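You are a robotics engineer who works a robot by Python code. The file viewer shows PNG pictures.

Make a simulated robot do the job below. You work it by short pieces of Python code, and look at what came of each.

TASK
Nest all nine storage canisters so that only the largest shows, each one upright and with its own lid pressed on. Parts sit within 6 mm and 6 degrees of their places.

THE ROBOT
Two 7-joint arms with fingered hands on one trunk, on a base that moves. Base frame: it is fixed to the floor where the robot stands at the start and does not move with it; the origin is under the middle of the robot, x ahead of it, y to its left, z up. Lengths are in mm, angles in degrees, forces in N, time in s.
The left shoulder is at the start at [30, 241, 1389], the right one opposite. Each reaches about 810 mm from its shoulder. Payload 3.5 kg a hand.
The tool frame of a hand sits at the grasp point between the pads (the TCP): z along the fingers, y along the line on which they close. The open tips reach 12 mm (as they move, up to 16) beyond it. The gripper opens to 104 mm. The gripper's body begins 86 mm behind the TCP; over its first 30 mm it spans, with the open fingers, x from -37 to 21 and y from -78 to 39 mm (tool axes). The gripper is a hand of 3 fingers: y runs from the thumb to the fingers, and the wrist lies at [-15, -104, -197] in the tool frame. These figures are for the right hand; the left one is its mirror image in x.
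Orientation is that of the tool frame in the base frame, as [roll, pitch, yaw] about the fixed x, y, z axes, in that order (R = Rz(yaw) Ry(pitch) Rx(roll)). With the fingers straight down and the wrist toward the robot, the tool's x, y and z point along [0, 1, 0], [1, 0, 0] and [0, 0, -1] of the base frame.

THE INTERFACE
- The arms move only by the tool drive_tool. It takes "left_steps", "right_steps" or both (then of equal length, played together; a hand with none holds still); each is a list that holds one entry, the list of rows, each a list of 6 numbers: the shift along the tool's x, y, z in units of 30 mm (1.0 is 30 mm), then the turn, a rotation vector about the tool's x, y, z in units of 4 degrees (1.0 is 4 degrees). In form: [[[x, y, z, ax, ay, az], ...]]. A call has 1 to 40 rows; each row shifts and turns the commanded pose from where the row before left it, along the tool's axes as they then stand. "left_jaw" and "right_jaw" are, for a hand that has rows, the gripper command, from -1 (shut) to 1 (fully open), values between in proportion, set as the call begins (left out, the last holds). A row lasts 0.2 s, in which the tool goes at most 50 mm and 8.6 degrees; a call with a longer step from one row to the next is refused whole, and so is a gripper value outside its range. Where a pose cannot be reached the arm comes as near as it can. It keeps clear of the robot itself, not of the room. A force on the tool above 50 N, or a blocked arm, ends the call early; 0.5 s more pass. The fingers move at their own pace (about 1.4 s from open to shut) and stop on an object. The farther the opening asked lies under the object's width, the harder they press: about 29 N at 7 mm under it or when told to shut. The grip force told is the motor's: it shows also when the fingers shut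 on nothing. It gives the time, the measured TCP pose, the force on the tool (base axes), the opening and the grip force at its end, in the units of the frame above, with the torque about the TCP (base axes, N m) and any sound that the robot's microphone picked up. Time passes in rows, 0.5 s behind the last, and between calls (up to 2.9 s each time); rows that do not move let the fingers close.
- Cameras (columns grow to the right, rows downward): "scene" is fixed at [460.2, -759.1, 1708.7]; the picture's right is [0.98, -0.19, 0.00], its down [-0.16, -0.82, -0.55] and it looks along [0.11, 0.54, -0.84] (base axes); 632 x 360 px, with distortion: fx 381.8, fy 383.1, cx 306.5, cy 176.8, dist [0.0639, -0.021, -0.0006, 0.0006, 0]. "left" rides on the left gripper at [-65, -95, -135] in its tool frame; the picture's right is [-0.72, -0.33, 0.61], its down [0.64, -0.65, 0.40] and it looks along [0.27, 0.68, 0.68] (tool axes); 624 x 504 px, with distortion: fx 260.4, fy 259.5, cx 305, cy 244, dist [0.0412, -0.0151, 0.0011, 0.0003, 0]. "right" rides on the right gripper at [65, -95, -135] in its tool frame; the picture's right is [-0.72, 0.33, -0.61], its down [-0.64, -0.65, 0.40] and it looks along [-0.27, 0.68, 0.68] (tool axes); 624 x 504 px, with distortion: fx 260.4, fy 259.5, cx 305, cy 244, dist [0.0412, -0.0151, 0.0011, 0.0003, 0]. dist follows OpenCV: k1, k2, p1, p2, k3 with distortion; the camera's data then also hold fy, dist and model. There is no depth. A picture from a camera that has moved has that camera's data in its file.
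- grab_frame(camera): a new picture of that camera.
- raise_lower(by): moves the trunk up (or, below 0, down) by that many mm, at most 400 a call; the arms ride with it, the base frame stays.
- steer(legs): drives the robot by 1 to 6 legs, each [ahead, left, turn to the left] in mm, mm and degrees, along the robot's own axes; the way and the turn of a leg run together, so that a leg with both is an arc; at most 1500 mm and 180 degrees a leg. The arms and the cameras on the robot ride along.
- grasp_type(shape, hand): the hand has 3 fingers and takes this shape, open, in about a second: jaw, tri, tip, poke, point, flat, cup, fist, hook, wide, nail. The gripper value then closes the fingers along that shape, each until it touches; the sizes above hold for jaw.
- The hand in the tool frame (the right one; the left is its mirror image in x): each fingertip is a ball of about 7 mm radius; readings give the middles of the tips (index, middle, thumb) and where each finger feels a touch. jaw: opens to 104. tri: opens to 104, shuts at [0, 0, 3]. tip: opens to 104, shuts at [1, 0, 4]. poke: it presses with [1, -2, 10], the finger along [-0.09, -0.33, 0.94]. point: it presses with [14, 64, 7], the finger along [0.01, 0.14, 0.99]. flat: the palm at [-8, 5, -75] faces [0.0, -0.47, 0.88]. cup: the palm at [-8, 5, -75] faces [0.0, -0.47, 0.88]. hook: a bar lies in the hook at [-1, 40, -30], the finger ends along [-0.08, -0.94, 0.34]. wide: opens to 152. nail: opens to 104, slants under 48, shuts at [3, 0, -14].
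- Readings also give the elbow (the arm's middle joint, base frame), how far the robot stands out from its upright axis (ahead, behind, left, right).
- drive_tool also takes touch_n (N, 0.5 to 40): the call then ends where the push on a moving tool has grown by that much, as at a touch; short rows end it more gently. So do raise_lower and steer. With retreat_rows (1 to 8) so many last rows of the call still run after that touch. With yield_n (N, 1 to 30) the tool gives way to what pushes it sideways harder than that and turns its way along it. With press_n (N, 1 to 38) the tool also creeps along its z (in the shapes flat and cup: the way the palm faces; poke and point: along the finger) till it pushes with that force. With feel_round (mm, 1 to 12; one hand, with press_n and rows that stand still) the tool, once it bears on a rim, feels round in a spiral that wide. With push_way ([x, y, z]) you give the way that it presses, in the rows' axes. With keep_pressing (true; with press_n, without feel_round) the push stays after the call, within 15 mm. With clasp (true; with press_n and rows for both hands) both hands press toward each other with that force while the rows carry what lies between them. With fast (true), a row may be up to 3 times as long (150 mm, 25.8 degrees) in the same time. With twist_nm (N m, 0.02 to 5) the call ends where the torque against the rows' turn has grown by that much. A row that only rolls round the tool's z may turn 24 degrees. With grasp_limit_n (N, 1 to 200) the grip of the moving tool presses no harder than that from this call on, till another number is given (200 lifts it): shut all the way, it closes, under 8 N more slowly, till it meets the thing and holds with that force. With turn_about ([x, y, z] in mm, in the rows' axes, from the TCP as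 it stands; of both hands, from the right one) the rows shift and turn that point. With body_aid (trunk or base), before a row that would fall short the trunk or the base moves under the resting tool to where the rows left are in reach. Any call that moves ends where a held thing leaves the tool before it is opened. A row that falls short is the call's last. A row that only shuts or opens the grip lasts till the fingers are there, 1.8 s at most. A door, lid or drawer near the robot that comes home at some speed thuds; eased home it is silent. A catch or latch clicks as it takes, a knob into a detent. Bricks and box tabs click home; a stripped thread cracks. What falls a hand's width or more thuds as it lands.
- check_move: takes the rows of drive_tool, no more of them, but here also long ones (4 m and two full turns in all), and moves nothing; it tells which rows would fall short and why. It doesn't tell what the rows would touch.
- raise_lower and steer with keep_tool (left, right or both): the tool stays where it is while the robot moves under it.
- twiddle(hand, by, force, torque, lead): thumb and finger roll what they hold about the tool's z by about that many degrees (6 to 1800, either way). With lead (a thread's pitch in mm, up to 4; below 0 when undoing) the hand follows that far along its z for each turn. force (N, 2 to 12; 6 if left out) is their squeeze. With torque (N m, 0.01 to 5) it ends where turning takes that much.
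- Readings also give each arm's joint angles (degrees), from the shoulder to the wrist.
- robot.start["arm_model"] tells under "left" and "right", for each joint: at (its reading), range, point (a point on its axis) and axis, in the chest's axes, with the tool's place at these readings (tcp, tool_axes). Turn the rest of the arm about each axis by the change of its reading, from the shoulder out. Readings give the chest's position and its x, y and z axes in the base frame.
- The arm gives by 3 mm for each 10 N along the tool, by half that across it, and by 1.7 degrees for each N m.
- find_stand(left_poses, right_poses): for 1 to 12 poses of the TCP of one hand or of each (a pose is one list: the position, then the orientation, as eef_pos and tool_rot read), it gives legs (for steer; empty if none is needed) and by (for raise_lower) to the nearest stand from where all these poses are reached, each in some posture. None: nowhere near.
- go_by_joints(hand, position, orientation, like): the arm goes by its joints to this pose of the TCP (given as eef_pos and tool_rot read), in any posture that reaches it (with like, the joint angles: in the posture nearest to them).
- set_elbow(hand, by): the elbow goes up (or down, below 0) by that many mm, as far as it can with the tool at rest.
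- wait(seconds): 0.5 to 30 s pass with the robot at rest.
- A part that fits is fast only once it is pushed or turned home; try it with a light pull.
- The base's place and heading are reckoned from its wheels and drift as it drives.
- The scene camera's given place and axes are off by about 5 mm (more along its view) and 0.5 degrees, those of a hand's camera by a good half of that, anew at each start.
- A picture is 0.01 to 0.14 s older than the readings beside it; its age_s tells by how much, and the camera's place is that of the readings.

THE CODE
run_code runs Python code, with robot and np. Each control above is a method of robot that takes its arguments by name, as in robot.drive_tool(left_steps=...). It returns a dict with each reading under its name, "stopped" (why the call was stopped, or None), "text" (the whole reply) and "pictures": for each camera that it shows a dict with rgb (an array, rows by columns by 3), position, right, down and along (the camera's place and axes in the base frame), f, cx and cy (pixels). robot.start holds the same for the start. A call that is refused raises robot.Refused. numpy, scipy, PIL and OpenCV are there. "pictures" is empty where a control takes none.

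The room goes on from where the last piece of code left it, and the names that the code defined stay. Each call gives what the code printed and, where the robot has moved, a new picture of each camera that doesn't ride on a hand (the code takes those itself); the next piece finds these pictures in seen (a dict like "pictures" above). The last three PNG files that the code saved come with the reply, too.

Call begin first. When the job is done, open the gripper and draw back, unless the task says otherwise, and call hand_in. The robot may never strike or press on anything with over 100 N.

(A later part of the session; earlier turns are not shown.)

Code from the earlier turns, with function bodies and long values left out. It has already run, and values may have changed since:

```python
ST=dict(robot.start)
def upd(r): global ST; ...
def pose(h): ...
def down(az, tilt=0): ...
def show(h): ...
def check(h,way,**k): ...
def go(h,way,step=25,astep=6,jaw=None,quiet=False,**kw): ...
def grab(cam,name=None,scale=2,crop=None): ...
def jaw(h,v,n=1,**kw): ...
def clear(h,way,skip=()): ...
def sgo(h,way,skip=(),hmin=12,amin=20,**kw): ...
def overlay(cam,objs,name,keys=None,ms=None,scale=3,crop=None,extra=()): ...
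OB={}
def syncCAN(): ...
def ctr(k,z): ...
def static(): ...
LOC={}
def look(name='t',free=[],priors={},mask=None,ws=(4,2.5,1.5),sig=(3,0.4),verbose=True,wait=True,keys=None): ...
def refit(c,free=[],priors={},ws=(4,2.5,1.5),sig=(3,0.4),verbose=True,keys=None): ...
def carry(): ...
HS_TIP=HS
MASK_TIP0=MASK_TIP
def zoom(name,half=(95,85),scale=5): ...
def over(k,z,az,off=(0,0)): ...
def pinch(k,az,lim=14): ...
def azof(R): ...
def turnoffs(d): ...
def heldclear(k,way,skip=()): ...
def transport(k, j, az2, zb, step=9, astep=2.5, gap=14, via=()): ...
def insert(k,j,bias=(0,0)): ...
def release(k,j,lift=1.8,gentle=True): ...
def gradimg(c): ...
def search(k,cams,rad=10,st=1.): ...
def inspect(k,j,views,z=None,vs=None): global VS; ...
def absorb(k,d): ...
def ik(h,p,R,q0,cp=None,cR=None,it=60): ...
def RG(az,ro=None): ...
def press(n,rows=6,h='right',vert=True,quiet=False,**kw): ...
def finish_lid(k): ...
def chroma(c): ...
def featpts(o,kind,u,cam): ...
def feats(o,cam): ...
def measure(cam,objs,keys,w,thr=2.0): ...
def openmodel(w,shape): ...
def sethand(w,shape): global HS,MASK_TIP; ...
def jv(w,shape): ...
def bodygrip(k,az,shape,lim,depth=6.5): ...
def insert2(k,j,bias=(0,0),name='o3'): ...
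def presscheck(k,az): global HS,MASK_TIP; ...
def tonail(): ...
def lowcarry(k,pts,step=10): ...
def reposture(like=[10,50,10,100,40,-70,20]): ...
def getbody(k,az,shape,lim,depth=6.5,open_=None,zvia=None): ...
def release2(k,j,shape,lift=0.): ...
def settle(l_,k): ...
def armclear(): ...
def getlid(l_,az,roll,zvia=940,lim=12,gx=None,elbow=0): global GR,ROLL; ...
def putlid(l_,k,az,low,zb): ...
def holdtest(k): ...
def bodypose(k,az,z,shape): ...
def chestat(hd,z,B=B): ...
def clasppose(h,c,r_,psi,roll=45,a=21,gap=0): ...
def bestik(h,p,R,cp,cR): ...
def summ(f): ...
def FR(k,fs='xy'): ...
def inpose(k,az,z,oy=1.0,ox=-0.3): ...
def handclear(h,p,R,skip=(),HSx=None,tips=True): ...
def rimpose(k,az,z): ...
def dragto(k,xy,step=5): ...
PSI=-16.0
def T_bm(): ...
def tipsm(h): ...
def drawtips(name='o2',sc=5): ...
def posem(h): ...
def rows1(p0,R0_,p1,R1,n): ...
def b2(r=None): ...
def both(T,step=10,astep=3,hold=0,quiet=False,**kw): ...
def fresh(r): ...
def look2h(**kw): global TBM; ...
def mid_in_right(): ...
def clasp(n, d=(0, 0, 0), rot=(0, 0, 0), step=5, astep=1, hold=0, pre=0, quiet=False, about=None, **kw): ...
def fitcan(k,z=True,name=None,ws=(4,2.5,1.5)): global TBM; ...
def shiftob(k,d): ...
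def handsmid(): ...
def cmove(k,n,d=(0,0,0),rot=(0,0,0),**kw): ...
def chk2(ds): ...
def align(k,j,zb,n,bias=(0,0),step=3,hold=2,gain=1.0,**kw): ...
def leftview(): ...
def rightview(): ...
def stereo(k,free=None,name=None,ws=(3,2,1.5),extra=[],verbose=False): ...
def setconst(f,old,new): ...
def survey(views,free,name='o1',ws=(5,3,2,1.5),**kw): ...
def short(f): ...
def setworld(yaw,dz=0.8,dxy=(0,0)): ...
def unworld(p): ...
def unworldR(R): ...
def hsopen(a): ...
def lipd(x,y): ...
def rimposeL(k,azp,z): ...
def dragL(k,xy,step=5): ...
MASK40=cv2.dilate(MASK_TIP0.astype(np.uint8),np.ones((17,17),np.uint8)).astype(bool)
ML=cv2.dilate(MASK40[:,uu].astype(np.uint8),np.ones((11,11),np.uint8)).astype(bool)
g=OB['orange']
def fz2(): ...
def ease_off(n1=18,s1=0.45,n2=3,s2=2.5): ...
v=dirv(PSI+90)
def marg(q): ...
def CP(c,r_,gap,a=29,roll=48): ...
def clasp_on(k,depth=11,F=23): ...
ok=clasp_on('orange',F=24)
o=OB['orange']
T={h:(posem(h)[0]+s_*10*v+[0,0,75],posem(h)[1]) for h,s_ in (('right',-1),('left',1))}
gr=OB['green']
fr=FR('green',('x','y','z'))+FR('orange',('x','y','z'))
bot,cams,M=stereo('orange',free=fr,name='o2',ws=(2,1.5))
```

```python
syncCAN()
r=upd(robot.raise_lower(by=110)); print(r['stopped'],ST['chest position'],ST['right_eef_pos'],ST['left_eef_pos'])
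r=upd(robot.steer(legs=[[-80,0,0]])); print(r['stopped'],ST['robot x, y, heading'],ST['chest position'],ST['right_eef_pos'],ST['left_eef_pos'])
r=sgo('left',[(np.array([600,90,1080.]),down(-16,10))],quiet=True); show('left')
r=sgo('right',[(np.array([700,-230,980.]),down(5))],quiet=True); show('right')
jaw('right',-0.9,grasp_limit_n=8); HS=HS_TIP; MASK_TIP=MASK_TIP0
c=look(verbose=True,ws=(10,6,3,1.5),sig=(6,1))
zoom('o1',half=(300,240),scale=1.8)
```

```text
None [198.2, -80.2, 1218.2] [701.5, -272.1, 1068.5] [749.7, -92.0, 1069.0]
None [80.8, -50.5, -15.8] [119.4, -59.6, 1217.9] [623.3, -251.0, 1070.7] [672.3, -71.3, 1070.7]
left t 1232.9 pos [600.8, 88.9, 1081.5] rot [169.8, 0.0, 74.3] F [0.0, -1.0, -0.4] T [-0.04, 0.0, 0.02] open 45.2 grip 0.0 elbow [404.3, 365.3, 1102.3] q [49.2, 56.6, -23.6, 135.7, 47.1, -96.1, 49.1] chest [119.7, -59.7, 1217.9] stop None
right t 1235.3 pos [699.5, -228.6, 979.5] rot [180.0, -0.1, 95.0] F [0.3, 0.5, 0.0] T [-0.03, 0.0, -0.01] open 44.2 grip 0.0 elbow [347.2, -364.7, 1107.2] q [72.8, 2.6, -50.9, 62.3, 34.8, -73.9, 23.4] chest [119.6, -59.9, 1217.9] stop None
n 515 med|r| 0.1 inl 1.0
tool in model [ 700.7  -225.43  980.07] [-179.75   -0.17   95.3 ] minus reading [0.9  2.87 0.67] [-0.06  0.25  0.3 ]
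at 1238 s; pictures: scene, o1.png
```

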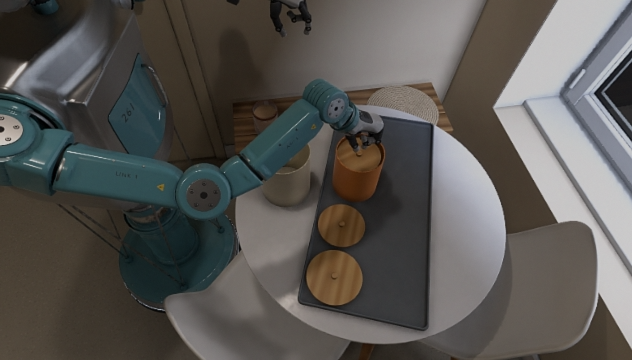

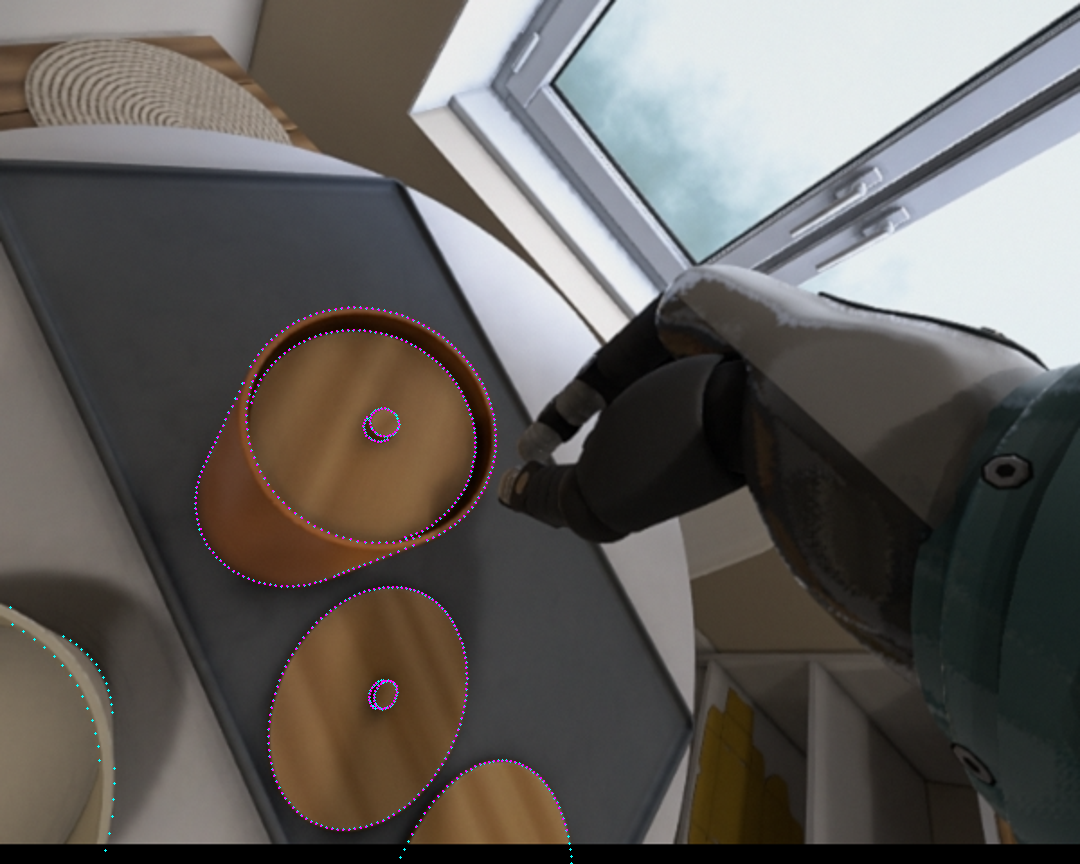

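```python
setworld(0.3,dz=0.7)
presscheck('green',5); show('right')
p,R=pose('right'); go('right',[(p+[-10,-20,55],R)],step=10,quiet=True)
look(free=FR('green',('x','y','z'))+FR('orange'),verbose=True,ws=(2.5,1.5)); print('green - orange',(ctr('green',gr['z'])-ctr('orange',o['z'])).round(2),o['x'],o['y'])
gr['ghost']=True; syncCAN()
tonail()
for az,roll in ((10,0),(25,0),(40,0),(-30,0)):
    ROLL=roll; w=[over('b',960,az,(1.2,-1)),over('b',740,az,(1.2,-1))]
    print(az,check('right',w).split('\n')[0],clear('right',w,skip=('table',)))
```

```text
touch knob top under rim 3.06663247952838
t 1248.7 pos [723.2, -182.6, 896.7] F [-4.3, -2.2, 21.1] T [-0.02, 0.22, 0.03] open 6.3 grip 0.0 tips [[0.8, 9.7, 3.8], [-9.0, -3.3, -46.5], [-0.6, -11.4, 3.2]] stop None
   > right_mean force: [-3.64, -1.25, 18.22]
   > right_touch: [[-0.4, 5.3, 6.5], -, [-1.1, -8.8, 6.9]]
   > right joints allow a turn about the tool's z of: [30.0, -20.0]
no new snap
right t 1250.7 pos [721.5, -183.6, 929.6] rot [179.7, 0.5, 94.9] F [0.2, 0.2, 0.2] T [0.0, 0.02, -0.01] open 7.2 grip 0.0 elbow [367.3, -327.7, 1151.9] q [83.2, -4.0, -81.8, 43.6, 54.3, -54.0, 33.4] chest [118.9, -58.4, 1220.1] stop None
n 451 med|r| 0.086 inl 1.0
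tool in model [ 712.87 -200.29  983.81] [179.95   0.31  95.24] minus reading [0.77 3.91 0.61] [0.17 0.26 0.33]
green - orange [ -1.93  -0.09 -11.48] 724.9577530402834 -178.83557616552395
10 every row is in reach ({'hand': (23, 'beige'), 'arm': (79, 'beige')}, np.float64(0.0), array([ 64.12,  15.09, -85.75,  47.62,  58.08, -27.29,  18.66]))
25 every row is in reach ({'hand': (38, 'orange'), 'arm': (106, 'beige')}, np.float64(0.1), array([ 62.45,  11.36, -75.05,  36.03,  85.37, -31.34, -29.48]))
40 right hand would fall short: row 8 (row 8: the arm is stretched; short by 15.0 mm and 0.0 degrees; the last pose is in reach with the trunk moved by -100.0 mm; with body_aid the robot looks for a place from which the rows are in reach) ({'hand': (30, 'orange'), 'arm': (117, 'beige')}, np.float64(8.5), array([ 65.51,   0.17, -62.59,   9.7 , 101.39, -43.97, -72.37]))
-30 every row is in reach ({'hand': (-4, 'beige'), 'arm': (6, 'beige')}, np.float64(0.0), array([ 65.56,   8.53, -92.53,  50.4 ,  25.7 , -51.72,  85.82]))
at 1256 s; pictures: scene
```

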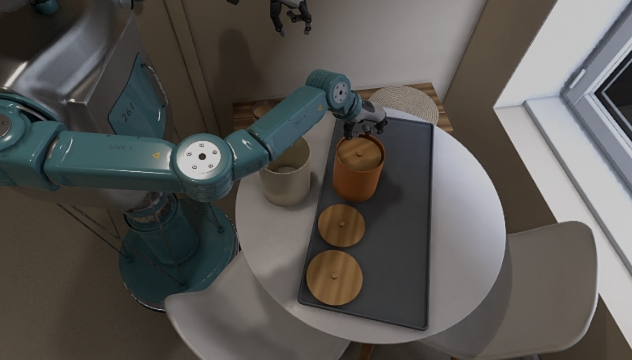

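```python
p,R=pose('right'); go('right',[(p+[-20,-40,30],R)],step=10,quiet=True)
r=upd(robot.raise_lower(by=-50)); print(r['stopped'],ST['chest position'],ST['right_eef_pos'],ST['left_eef_pos'])
print(getlid('b',20,0,zvia=960))
```

```text
None [133.3, -61.6, 1167.7] [691.5, -243.3, 964.7] [600.1, 89.9, 1031.3]
every row is in reach ({'hand': (41, 'beige'), 'arm': (97, 'beige')}, np.float64(0.0), array([ 54.49,  16.39, -50.53,  60.98,  49.02, -47.38,  -6.9 ])) (np.float64(181.65576805629013), 'chair')
every row is in reach ({'hand': (41, 'beige'), 'arm': (97, 'beige')}, np.float64(0.0), array([ 54.28,  16.21, -50.  ,  60.98,  48.73, -47.6 ,  -7.16])) (np.float64(133.9452725677142), 'chair')
(np.float64(109.85440451526276), 'beige')
touch [653.6, -313.6, 737.9] [None, None, [-0.6, -20.5, -8.0]]
b in tool [ 2.16 -0.91 -5.21] tilt in tool (about x,y) [ 2.24 -2.24]
t 1277.2 pos [653.6, -313.7, 738.0] F [-0.2, -1.0, 2.4] T [0.0, -0.01, 0.06] open 11.1 grip 6.0 tips [[2.8, 11.9, -13.4], [-9.2, -4.0, -58.9], [3.8, -13.4, -16.1]] stop None
   > right_mean force: [-1.09, -0.73, 3.2]
   > right_touch: [[3.8, 6.7, -11.3], -, [2.5, -8.6, -11.8]]
   > right joints allow a turn about the tool's z of: [100.0, -30.0]
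relieved [-0.1, -0.01, 0.93]
t 1278.8 pos [653.7, -313.8, 738.3] F [0.0, 0.4, 0.4] T [0.03, -0.01, -0.02] open 10.5 grip 12.2 tips [[3.9, 12.2, -14.2], [-9.4, -2.1, -59.3], [3.2, -14.3, -14.7]] stop None
   > right_mean force: [0.32, 0.02, 0.71]
   > right_touch: [[3.0, 6.7, -10.3], -, [2.9, -9.3, -10.7]]
   > right joints allow a turn about the tool's z of: [100.0, -30.0]
b in tool [ 2.91 -0.35 -5.56] tilt in tool (about x,y) [ 2.3  -2.25]
t 1280.5 pos [654.3, -313.8, 748.5] F [0.3, -0.4, -0.5] T [0.03, -0.01, 0.0] open 10.4 grip 12.1 tips [[3.9, 12.2, -14.2], [-9.4, -2.1, -59.3], [3.2, -14.3, -14.7]] stop None
   > right_touch: [[3.0, 6.5, -10.1], -, [3.2, -8.7, -11.3]]
   > right joints allow a turn about the tool's z of: [100.0, -40.0]
mean force [0.03, -0.09, -0.38] grip 12.5 open 10.4
n 239 med|r| 0.138 inl 0.95
tool in model [ 654.62 -309.77  748.18] [177.78  -2.27 110.04] minus reading [ 0.02  3.73 -0.62] [-0.03 -0.03  0.24]
b in tool [ 3.04 -0.67 -5.54] tilt in tool (about x,y) [ 2.02 -1.35]
b {'type': 'lid', 'x': 652.83, 'y': -307.43, 'z': 753.81, 'r': 65.4, 'h': 4.0, 'kr': 7.62, 'kh': 8.46, 'held': 1.0, 'tx': 0.92, 'ty': 0.13}
bottom centre [ 652.82 -307.36  749.81]
True
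at 1284 s; pictures: scene, o1.png
```

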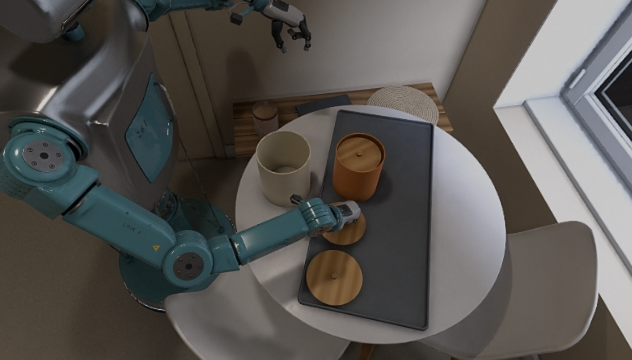

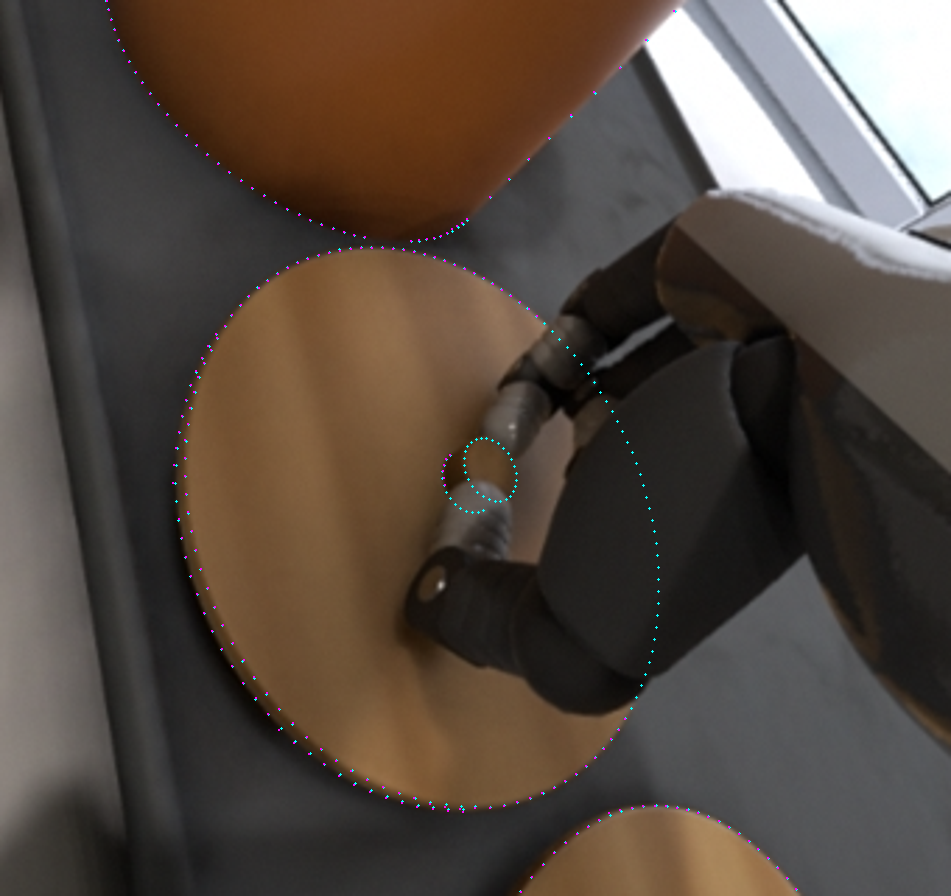

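```python
print(putlid('b','orange',8,None,908))
```

```text
every row is in reach {'hand': (21, 'orange'), 'arm': (110, 'beige')} (np.float64(16.5), 'orange') [ 74.13  -3.7  -52.34  55.05  32.74 -66.43  22.94]
t 1292.5 pos [725.7, -186.2, 903.4] F [0.0, 0.6, -1.0] T [0.0, 0.01, -0.02] open 10.3 grip 11.8 tips [[3.6, 12.4, -14.0], [-9.4, -2.1, -59.3], [3.2, -14.3, -14.7]] stop None
   > right_touch: [[3.0, 6.9, -10.5], -, [2.5, -9.7, -12.1]]
   > right joints allow a turn about the tool's z of: [50.0, -40.0]
n 175 med|r| 0.112 inl 0.99
tool in model [ 725.57 -183.19  904.24] [178.24  -1.38  97.88] minus reading [0.07 3.11 1.14] [0.15 0.26 0.18]
b in tool [ 2.45 -0.79 -4.9 ] tilt in tool (about x,y) [ 1.38 -1.61]
b {'type': 'lid', 'x': 724.32, 'y': -181.0, 'z': 909.17, 'r': 65.4, 'h': 4.0, 'kr': 7.62, 'kh': 8.46, 'held': 1.0, 'tx': -0.18, 'ty': -0.41}
orange {'type': 'can', 'x': 724.31, 'y': -179.43, 'z': 890.61, 'r': 65.5, 'h': 153.8, 'w': 3.08, 'tx': 0.0, 'ty': 0.0}
bottom centre [ 724.35 -181.02  905.17]
n 163 med|r| 0.149 inl 0.91
tool in model [ 726.16 -181.05  900.57] [178.75  -1.62  97.94] minus reading [1.56 4.05 0.37] [0.07 0.36 0.35]
b in tool [ 3.09 -1.8  -4.79] tilt in tool (about x,y) [0.9 0.6]
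b {'type': 'lid', 'x': 723.86, 'y': -178.38, 'z': 905.41, 'r': 65.4, 'h': 4.0, 'kr': 7.62, 'kh': 8.46, 'held': 1.0, 'tx': 2.24, 'ty': -0.04}
orange {'type': 'can', 'x': 725.05, 'y': -178.74, 'z': 890.61, 'r': 65.5, 'h': 153.8, 'w': 3.08, 'tx': 0.0, 'ty': 0.0}
bottom centre [ 723.86 -178.23  901.41]
t 1296.5 pos [726.3, -185.3, 891.2] F [0.1, -0.7, 0.7] T [0.03, -0.09, -0.03] open 10.2 grip 11.6 tips [[4.7, 10.7, -13.7], [-9.4, -2.1, -59.3], [2.5, -13.8, -15.2]] stop stopped in row 5 (right hand): the force on the tool changed by as much as was asked; the commanded pose now lies on the row's line, as far along as the tool got
   > right_touch: [[3.3, 6.4, -9.3], -, [2.8, -9.3, -13.5]]
   > right joints allow a turn about the tool's z of: [50.0, -30.0]
   > stopped in row 5 (right hand): the force on the tool changed by as much as was asked; the commanded pose now lies on the row's line, as far along as the tool got
lid top over rim 5.256238028842404 offset -0.3512520301879931 -0.0789952219151644
at 3 N: lid top over rim 4.73 offset [-0.72  0.02] [0.0, 0.1, 0.4]
t 1300.5 pos [726.9, -185.3, 888.0] F [-3.5, -3.4, 15.2] T [0.07, 0.01, -0.01] open 11.9 grip 12.2 tips [[4.1, 12.5, -14.0], [-9.4, -2.1, -59.3], [3.3, -13.6, -15.9]] stop None
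   > right_mean force: [-3.19, -2.49, 12.39]
   > right_touch: [[3.3, 7.0, -9.2], -, [1.9, -8.5, -10.3]]
   > right joints allow a turn about the tool's z of: [50.0, -30.0]
   > heard: snap
snapped True
n 179 med|r| 0.121 inl 1.0
tool in model [ 727.01 -182.61  905.13] [178.97   0.61  98.01] minus reading [-0.39  2.39  0.23] [-0.   -0.03  0.41]
lid top over old rim 4.193609403329901
orange {'type': 'closed', 'x': 725.17, 'y': -179.7, 'z': 894.71, 'r': 65.5, 'h': 158.0, 'kr': 7.7, 'kh': 8.5, 'tx': 0.0, 'ty': 0.0, 'extra': 9.0}
True
at 1307 s; pictures: scene, o1.png, o2.png
```

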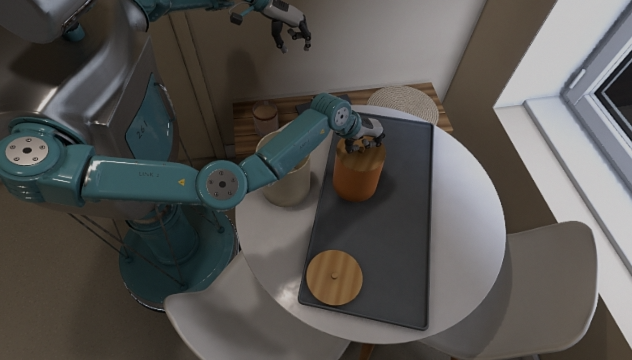

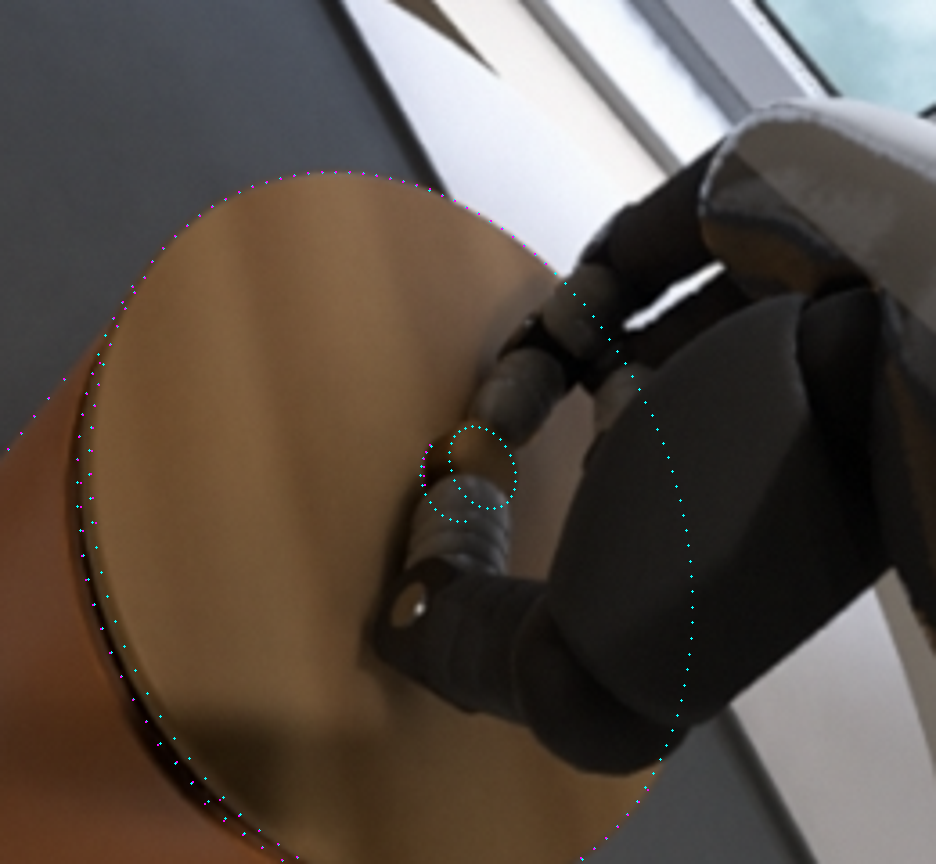

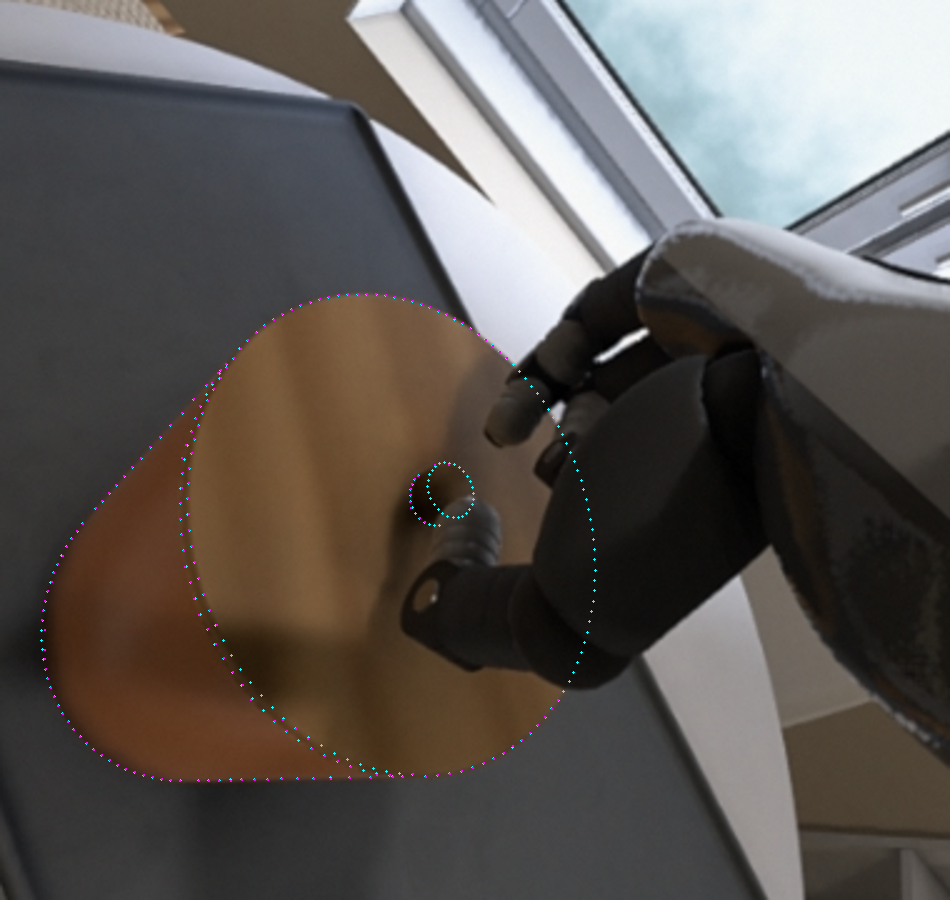

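```python
p,R=pose('right'); go('right',[(p+[0,-10,60],R)],step=12,quiet=True)
r=upd(robot.raise_lower(by=52)); print(r['stopped'],ST['chest position'],ST['right_eef_pos'],ST['left_eef_pos'])
upd(robot.grasp_type(shape='tip',hand='right')); jaw('right',jv(44,'tip'),grasp_limit_n=200); jaw('left',jv(44,'tip'))
HS=hsopen(29); MASK_TIP=MASK40; PSI=-16.0; syncCAN()
T=CP(ctr('beige',1010),65.5,10)
for h in ('right','left'):
    r=sgo(h,[(unworld(T[h][0]),unworldR(T[h][1]))],quiet=True); show(h)
look2h(ws=(5,3,2,1.5),verbose=True)
zoom('o1',half=(300,240),scale=1.8)
cl=grab('left','l',scale=1.7)
```

```text
None [120.0, -57.7, 1219.4] [728.4, -196.5, 1015.7] [601.4, 91.1, 1081.1]
right t 1315.2 pos [498.9, -226.9, 1012.5] rot [-180.0, -47.8, 73.6] F [0.0, 0.9, 0.4] T [-0.01, 0.0, 0.02] open 44.1 grip 0.0 elbow [153.3, -441.0, 963.0] q [25.9, 24.9, -21.8, 129.7, 40.2, -74.3, 62.3] chest [118.2, -58.5, 1219.5] stop None
left t 1317.3 pos [544.3, -74.0, 1010.8] rot [-179.6, 47.9, 74.0] F [0.0, 0.7, -0.7] T [-0.01, 0.03, 0.0] open 45.2 grip 0.0 elbow [339.4, 287.7, 974.4] q [23.4, 31.9, -15.7, 128.6, 50.3, -70.8, 57.5] chest [118.3, -58.6, 1219.5] stop None
n 153 med|r| 0.176 inl 0.92
tool in model [ 498.33 -225.25 1012.8 ] [-179.87  -47.89   73.84] minus reading [-0.97  1.25  0.6 ] [ 0.18 -0.03  0.07]
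at 1318 s; pictures: scene, o1.png, l.png
```

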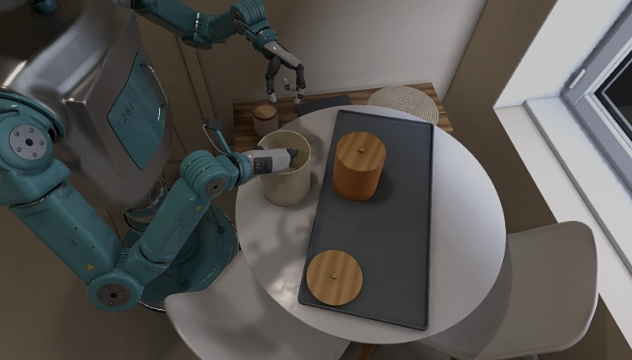

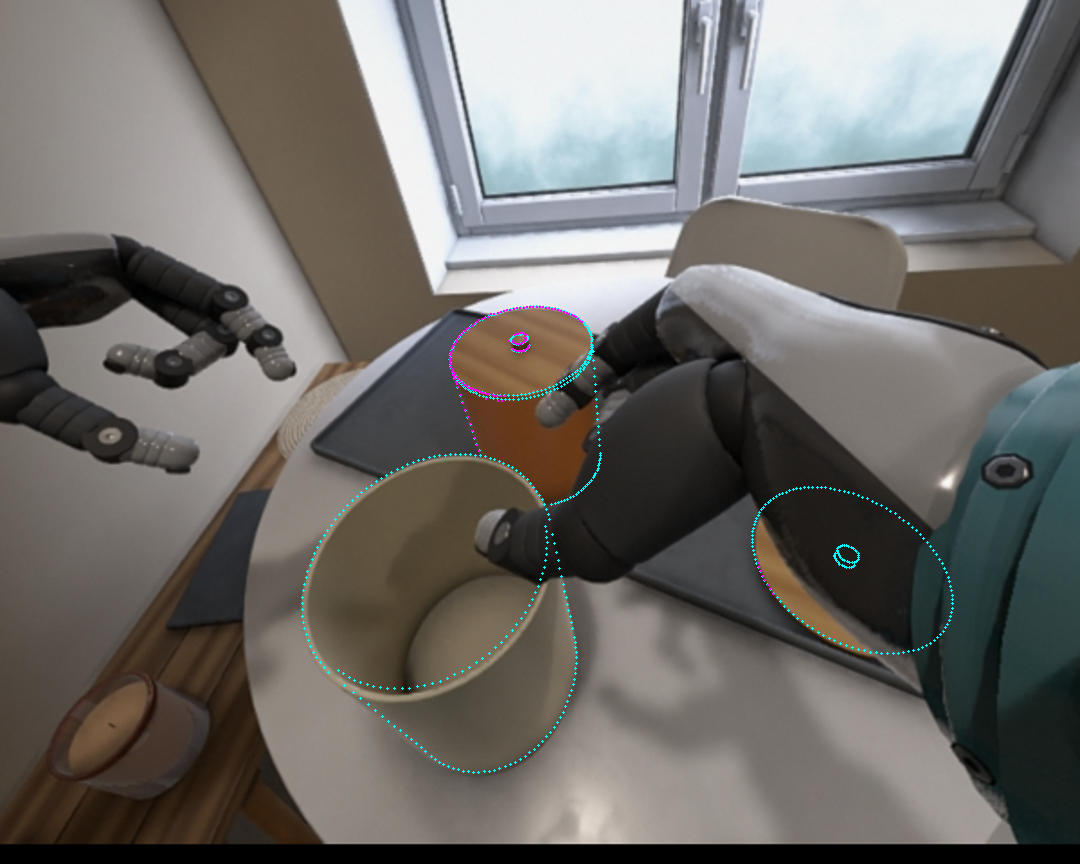

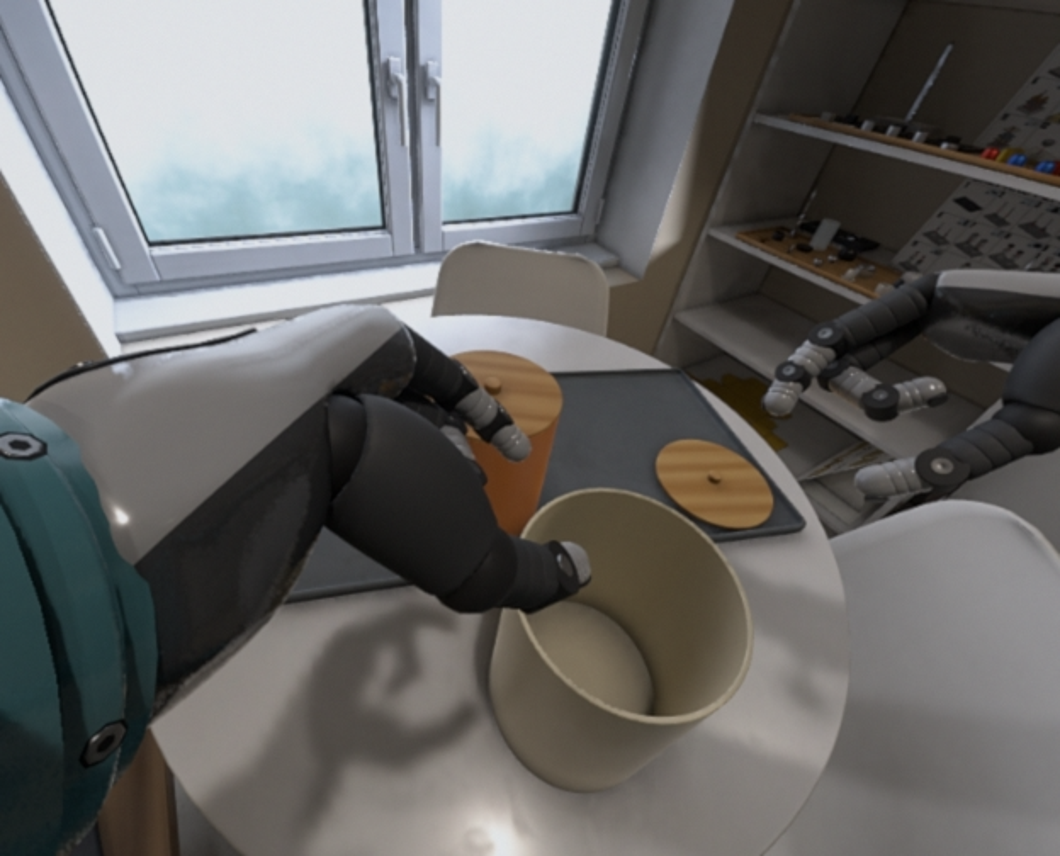

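```python
be=OB['beige']; be.pop('unsure'); be.update(tx=0.,ty=0.)
refit(LOC['raw'],free=FR('beige',('x','y','z')),ws=(3,2,1.5),verbose=True); TBM=T_bm(); print(be)
bot,cams,M=stereo('beige',free=FR('beige',('x','y','z')),name='o2',verbose=True)
overlay(cams[0],OB,'o1',keys=static(),ms=M[0],scale=4,crop=(140,160,400,450))
og=OB['orange']; cc=ctr('orange',og['z'])
for h in ('right','left'):
    w=[CP(cc+[0,0,90],65.5,14)[h],CP(cc+[0,0,-11],65.5,10)[h],CP(cc+[0,0,-11],65.5,-5)[h],CP(ctr('orange',1072),65.5,-5)[h],CP(ctr('beige',1072),65.5,-5)[h],CP(ctr('beige',916),65.5,-5)[h]]
    print(h,check(h,[(unworld(p),unworldR(R)) for p,R in w]).split('\n')[0],clear(h,w,skip=('orange','beige')),clear(h,w[:5],skip=('orange',))[0])
```

```text
n 305 med|r| 0.138 inl 0.94
tool in model [ 498.54 -224.74 1013.01] [-179.87  -47.74   73.82] minus reading [-0.76  1.76  0.81] [0.04 0.01 0.05]
{'type': 'can', 'x': np.float64(520.5131755349053), 'y': np.float64(-147.50345386815795), 'z': np.float64(903.6477282275812), 'r': 72.0, 'h': 171.8, 'w': 3.0, 'tx': 0.0, 'ty': 0.0}
n 645 med|r| 0.15 inl 0.94
stereo beige {'x': 520.16, 'y': -147.19, 'z': 903.37, 'tx': 0.0, 'ty': 0.0} bottom [ 520.2 -147.2  731.6] Lcam shift [-3.2 -2.9  3.2] Rcam shift [-0.9  0.7 -0.1]
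right every row is in reach ({'hand': (136, 'table'), 'arm': (83, 'chair')}, np.float64(0.0), array([ 16.52,  24.43, -27.88, 120.17,  34.01, -57.12,  56.1 ])) {'hand': (89, 'beige'), 'arm': (90, 'chair')}
left every row is in reach ({'hand': (136, 'table'), 'arm': (141, 'wall')}, np.float64(0.0), array([ 13.82,  30.71, -21.71, 120.44,  43.99, -54.84,  50.33])) {'hand': (94, 'beige'), 'arm': (148, 'orange')}
at 1318 s; pictures: scene, o2.png, o1.png
```

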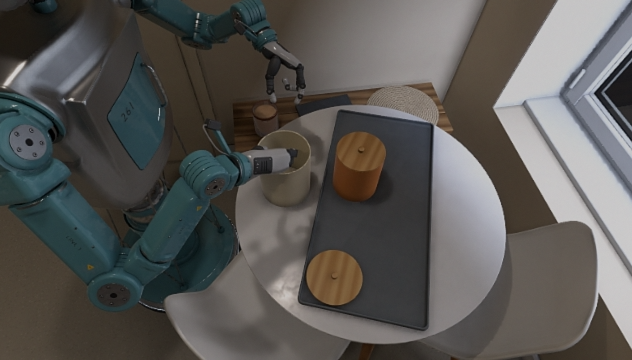

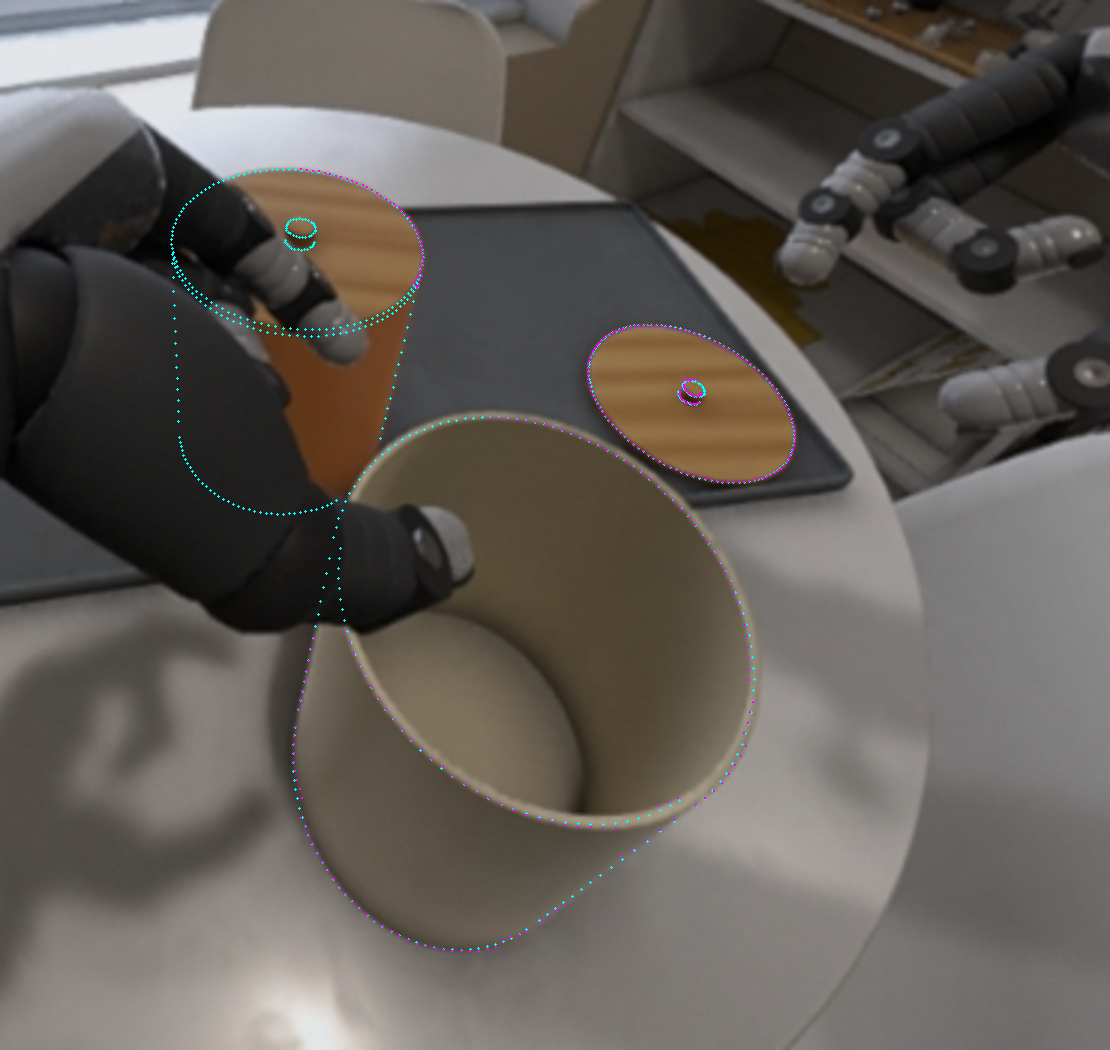

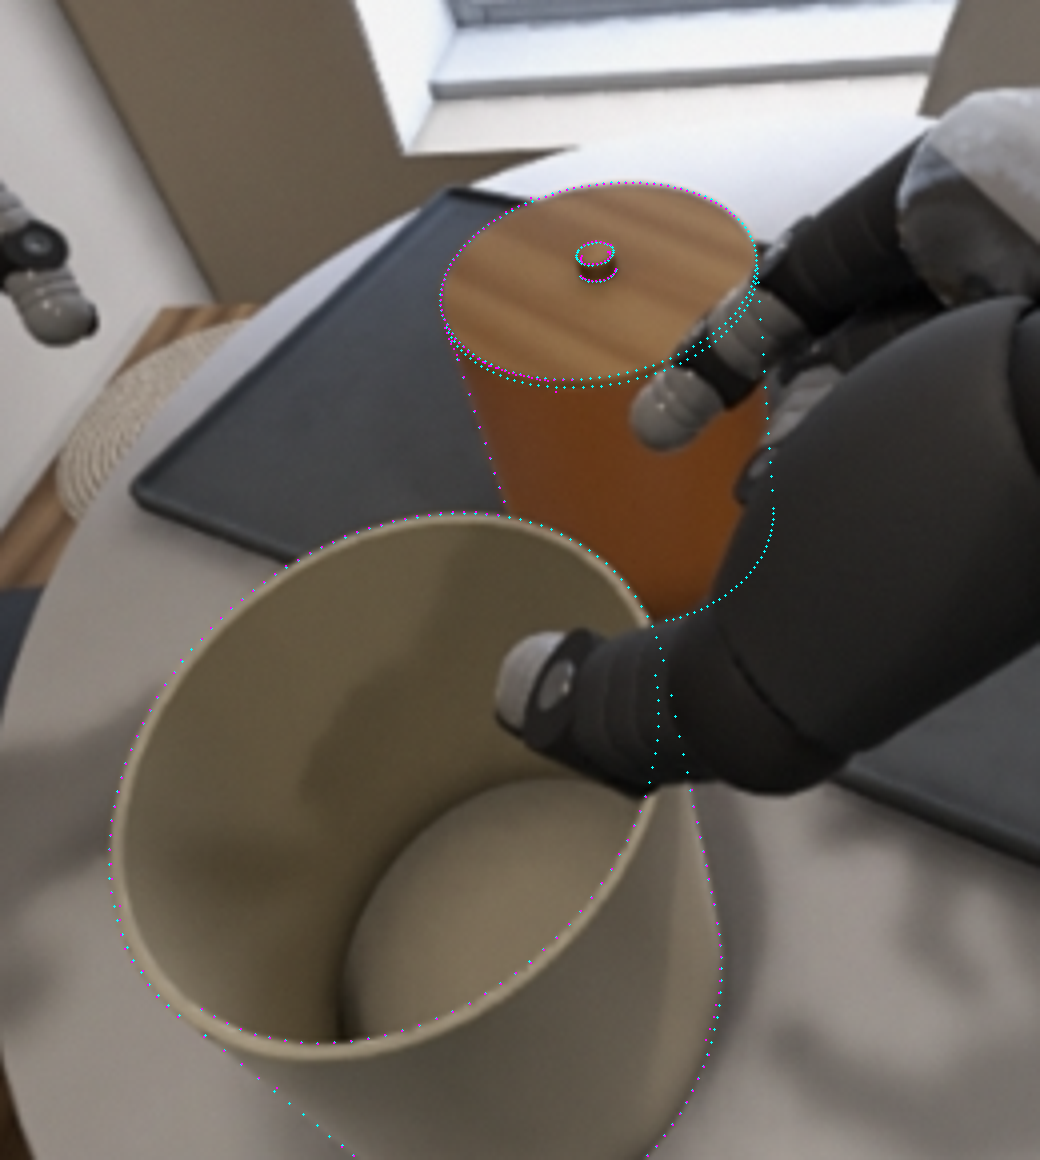

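```python
be.update(x=520.8,y=-147.4,z=903.2); syncCAN()
def leftview():
    c=grab('left'); dR,dp=TBM
    c['position']=dR@np.array(c['position'])+dp+np.array([-1.2,2.3,-2.3])
    for a in ('right','down','along'): c[a]=dR@np.array(c[a])
    c['mask']=ML; return c
r=both(CP(cc+[0,0,90],65.5,14),step=16,quiet=True)
look2h(free=FR('orange'),ws=(4,2.5,1.5),verbose=True); print(og['x'],og['y'])
bot,cams,M=stereo('orange',free=FR('orange',('x','y','z')),name='o2')
og['z']=894.7
ok=clasp_on('orange',depth=12,F=25); print(ok)
if ok:
    bot=fitcan('orange')
    r=clasp(25,d=(0,0,15),step=2,hold=4); shiftob('orange',(0,0,6))
    bot=fitcan('orange',ws=(5,3,2,1.5)); print(ST['right_fingertips'],ST['left_fingertips'])
    fresh(robot.wait(seconds=5))
    bot=fitcan('orange',name='o1'); b2(); bot,cams,M=stereo('orange',name='o2')
```

```text
n 248 med|r| 0.092 inl 0.99
tool in model [ 704.5  -257.33  985.44] [-179.79  -48.21   74.03] minus reading [ 2.2   2.87 -0.06] [0.03 0.07 0.31]
726.1438570473497 -178.22642615453017
stereo orange {'x': 725.89, 'y': -178.52, 'z': 894.44, 'tx': 0.0, 'ty': 0.0} bottom [ 725.9 -178.5  736.4] Lcam shift [-2.4 -1.2 -1. ] Rcam shift [-0.  -0.5 -0.4]
right every row is in reach ({'hand': (89, 'beige'), 'arm': (121, 'beige')}, np.float64(0.0), array([ 50.75,   6.67, -31.44,  55.57,  55.84, -41.42,  25.2 ]))
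left every row is in reach ({'hand': (117, 'beige'), 'arm': (149, 'orange')}, np.float64(0.0), array([ 48.46,  14.25, -21.68,  56.46,  65.16, -49.09,  11.47]))
  right p [ 703.7 -248.5  884.3] rot [179.8 -48.   74.1] F [0.09, -0.15, -0.36] T [-0.01, 0.0, -0.02] open 44.1 touch None
  left p [ 746.  -108.3  885.8] rot [-179.9   47.9   73.9] F [-0.41, -0.12, -0.12] T [-0.04, 0.0, 0.0] open 45.2 touch None
  stopped: None []
{'right': array([ 705.98, -247.96,  884.54]), 'left': array([ 745.8 , -109.08,  884.54])}
  right p [ 710.3 -241.2  886.6] rot [-179.5  -46.9   72.8] F [-7.69, -22.18, 3.13] T [-0.11, 0.22, -0.12] open 46.0 touch [[1.3, 32.7, 10.4], None, [-2.9, -31.3, 9.2]]
  left p [ 744.  -116.9  884.6] rot [-180.    47.1   74.6] F [4.99, 22.75, 0.94] T [0.04, -0.25, -0.02] open 45.5 touch [[-3.2, 31.3, 12.3], None, [-3.3, -34.5, 10.7]]
  stopped: None []
[[-2.1, 30.9, 3.9], [-8.8, -2.2, -58.5], [-6.2, -30.2, 2.1]] [[-0.5, 30.0, 4.4], [8.4, -3.8, -46.9], [1.3, -32.3, 3.7]]
True
orange {'x': 727.35, 'y': -179.36, 'z': 895.76, 'tx': 0.03, 'ty': 0.05} bottom [ 727.2 -179.3  737.8]
   top - hands mid [-0.35 -0.91  9.61] span 129.2 dz l-r -2.0
  right p [ 711.5 -241.7  895.4] rot [-179.5  -46.6   72.1] F [-4.28, -24.36, -5.1] T [-0.19, 0.14, -0.34] open 45.7 touch [[1.1, 35.2, 11.0], None, [-5.8, -28.1, 8.2]]
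  left p [ 744.6 -117.1  895.7] rot [-179.2   46.9   75. ] F [4.13, 24.33, -4.3] T [0.15, -0.15, 0.07] open 44.1 touch [[-2.9, 31.1, 11.3], None, [-5.5, -32.9, 11.2]]
  stopped: None []
orange {'x': 727.72, 'y': -182.76, 'z': 903.06, 'tx': 1.21, 'ty': -1.87} bottom [ 732.9 -179.4  745.2]
   top - hands mid [-0.57 -3.1   6.92] span 129.5 dz l-r 2.5
[[-2.3, 33.2, 5.0], [-8.8, -2.2, -58.5], [-9.1, -26.6, 1.8]] [[-0.5, 29.3, 3.3], [8.4, -3.8, -46.9], [-1.3, -29.9, 3.8]]
orange {'x': 726.1, 'y': -182.15, 'z': 901.6, 'tx': 0.3, 'ty': -3.13} bottom [ 734.7 -181.3  743.8]
   top - hands mid [-2.62 -2.67  5.91] span 129.3 dz l-r 1.8
  right p [ 711.8 -241.9  894.8] rot [-179.8  -46.7   72.5] F [-5.53, -23.96, -5.36] T [-0.19, 0.06, -0.28] open 45.4 touch [[1.1, 33.6, 11.6], None, [-8.0, -28.0, 7.8]]
  left p [ 745.6 -117.1  896.6] rot [-179.4   46.8   75.4] F [5.13, 23.99, -4.61] T [0.2, -0.06, 0.12] open 41.2 touch [[-2.5, 29.5, 10.8], None, [-1.6, -30.6, 10.3]]
stereo orange {'x': 726.14, 'y': -182.41, 'z': 901.63, 'tx': 0.32, 'ty': -3.12} bottom [ 734.7 -181.5  743.9] Lcam shift [ 0.  -0.3 -1.6] Rcam shift [ 0.1 -0.4 -0. ]
at 1343 s; pictures: scene, o1.png, o2.png
```

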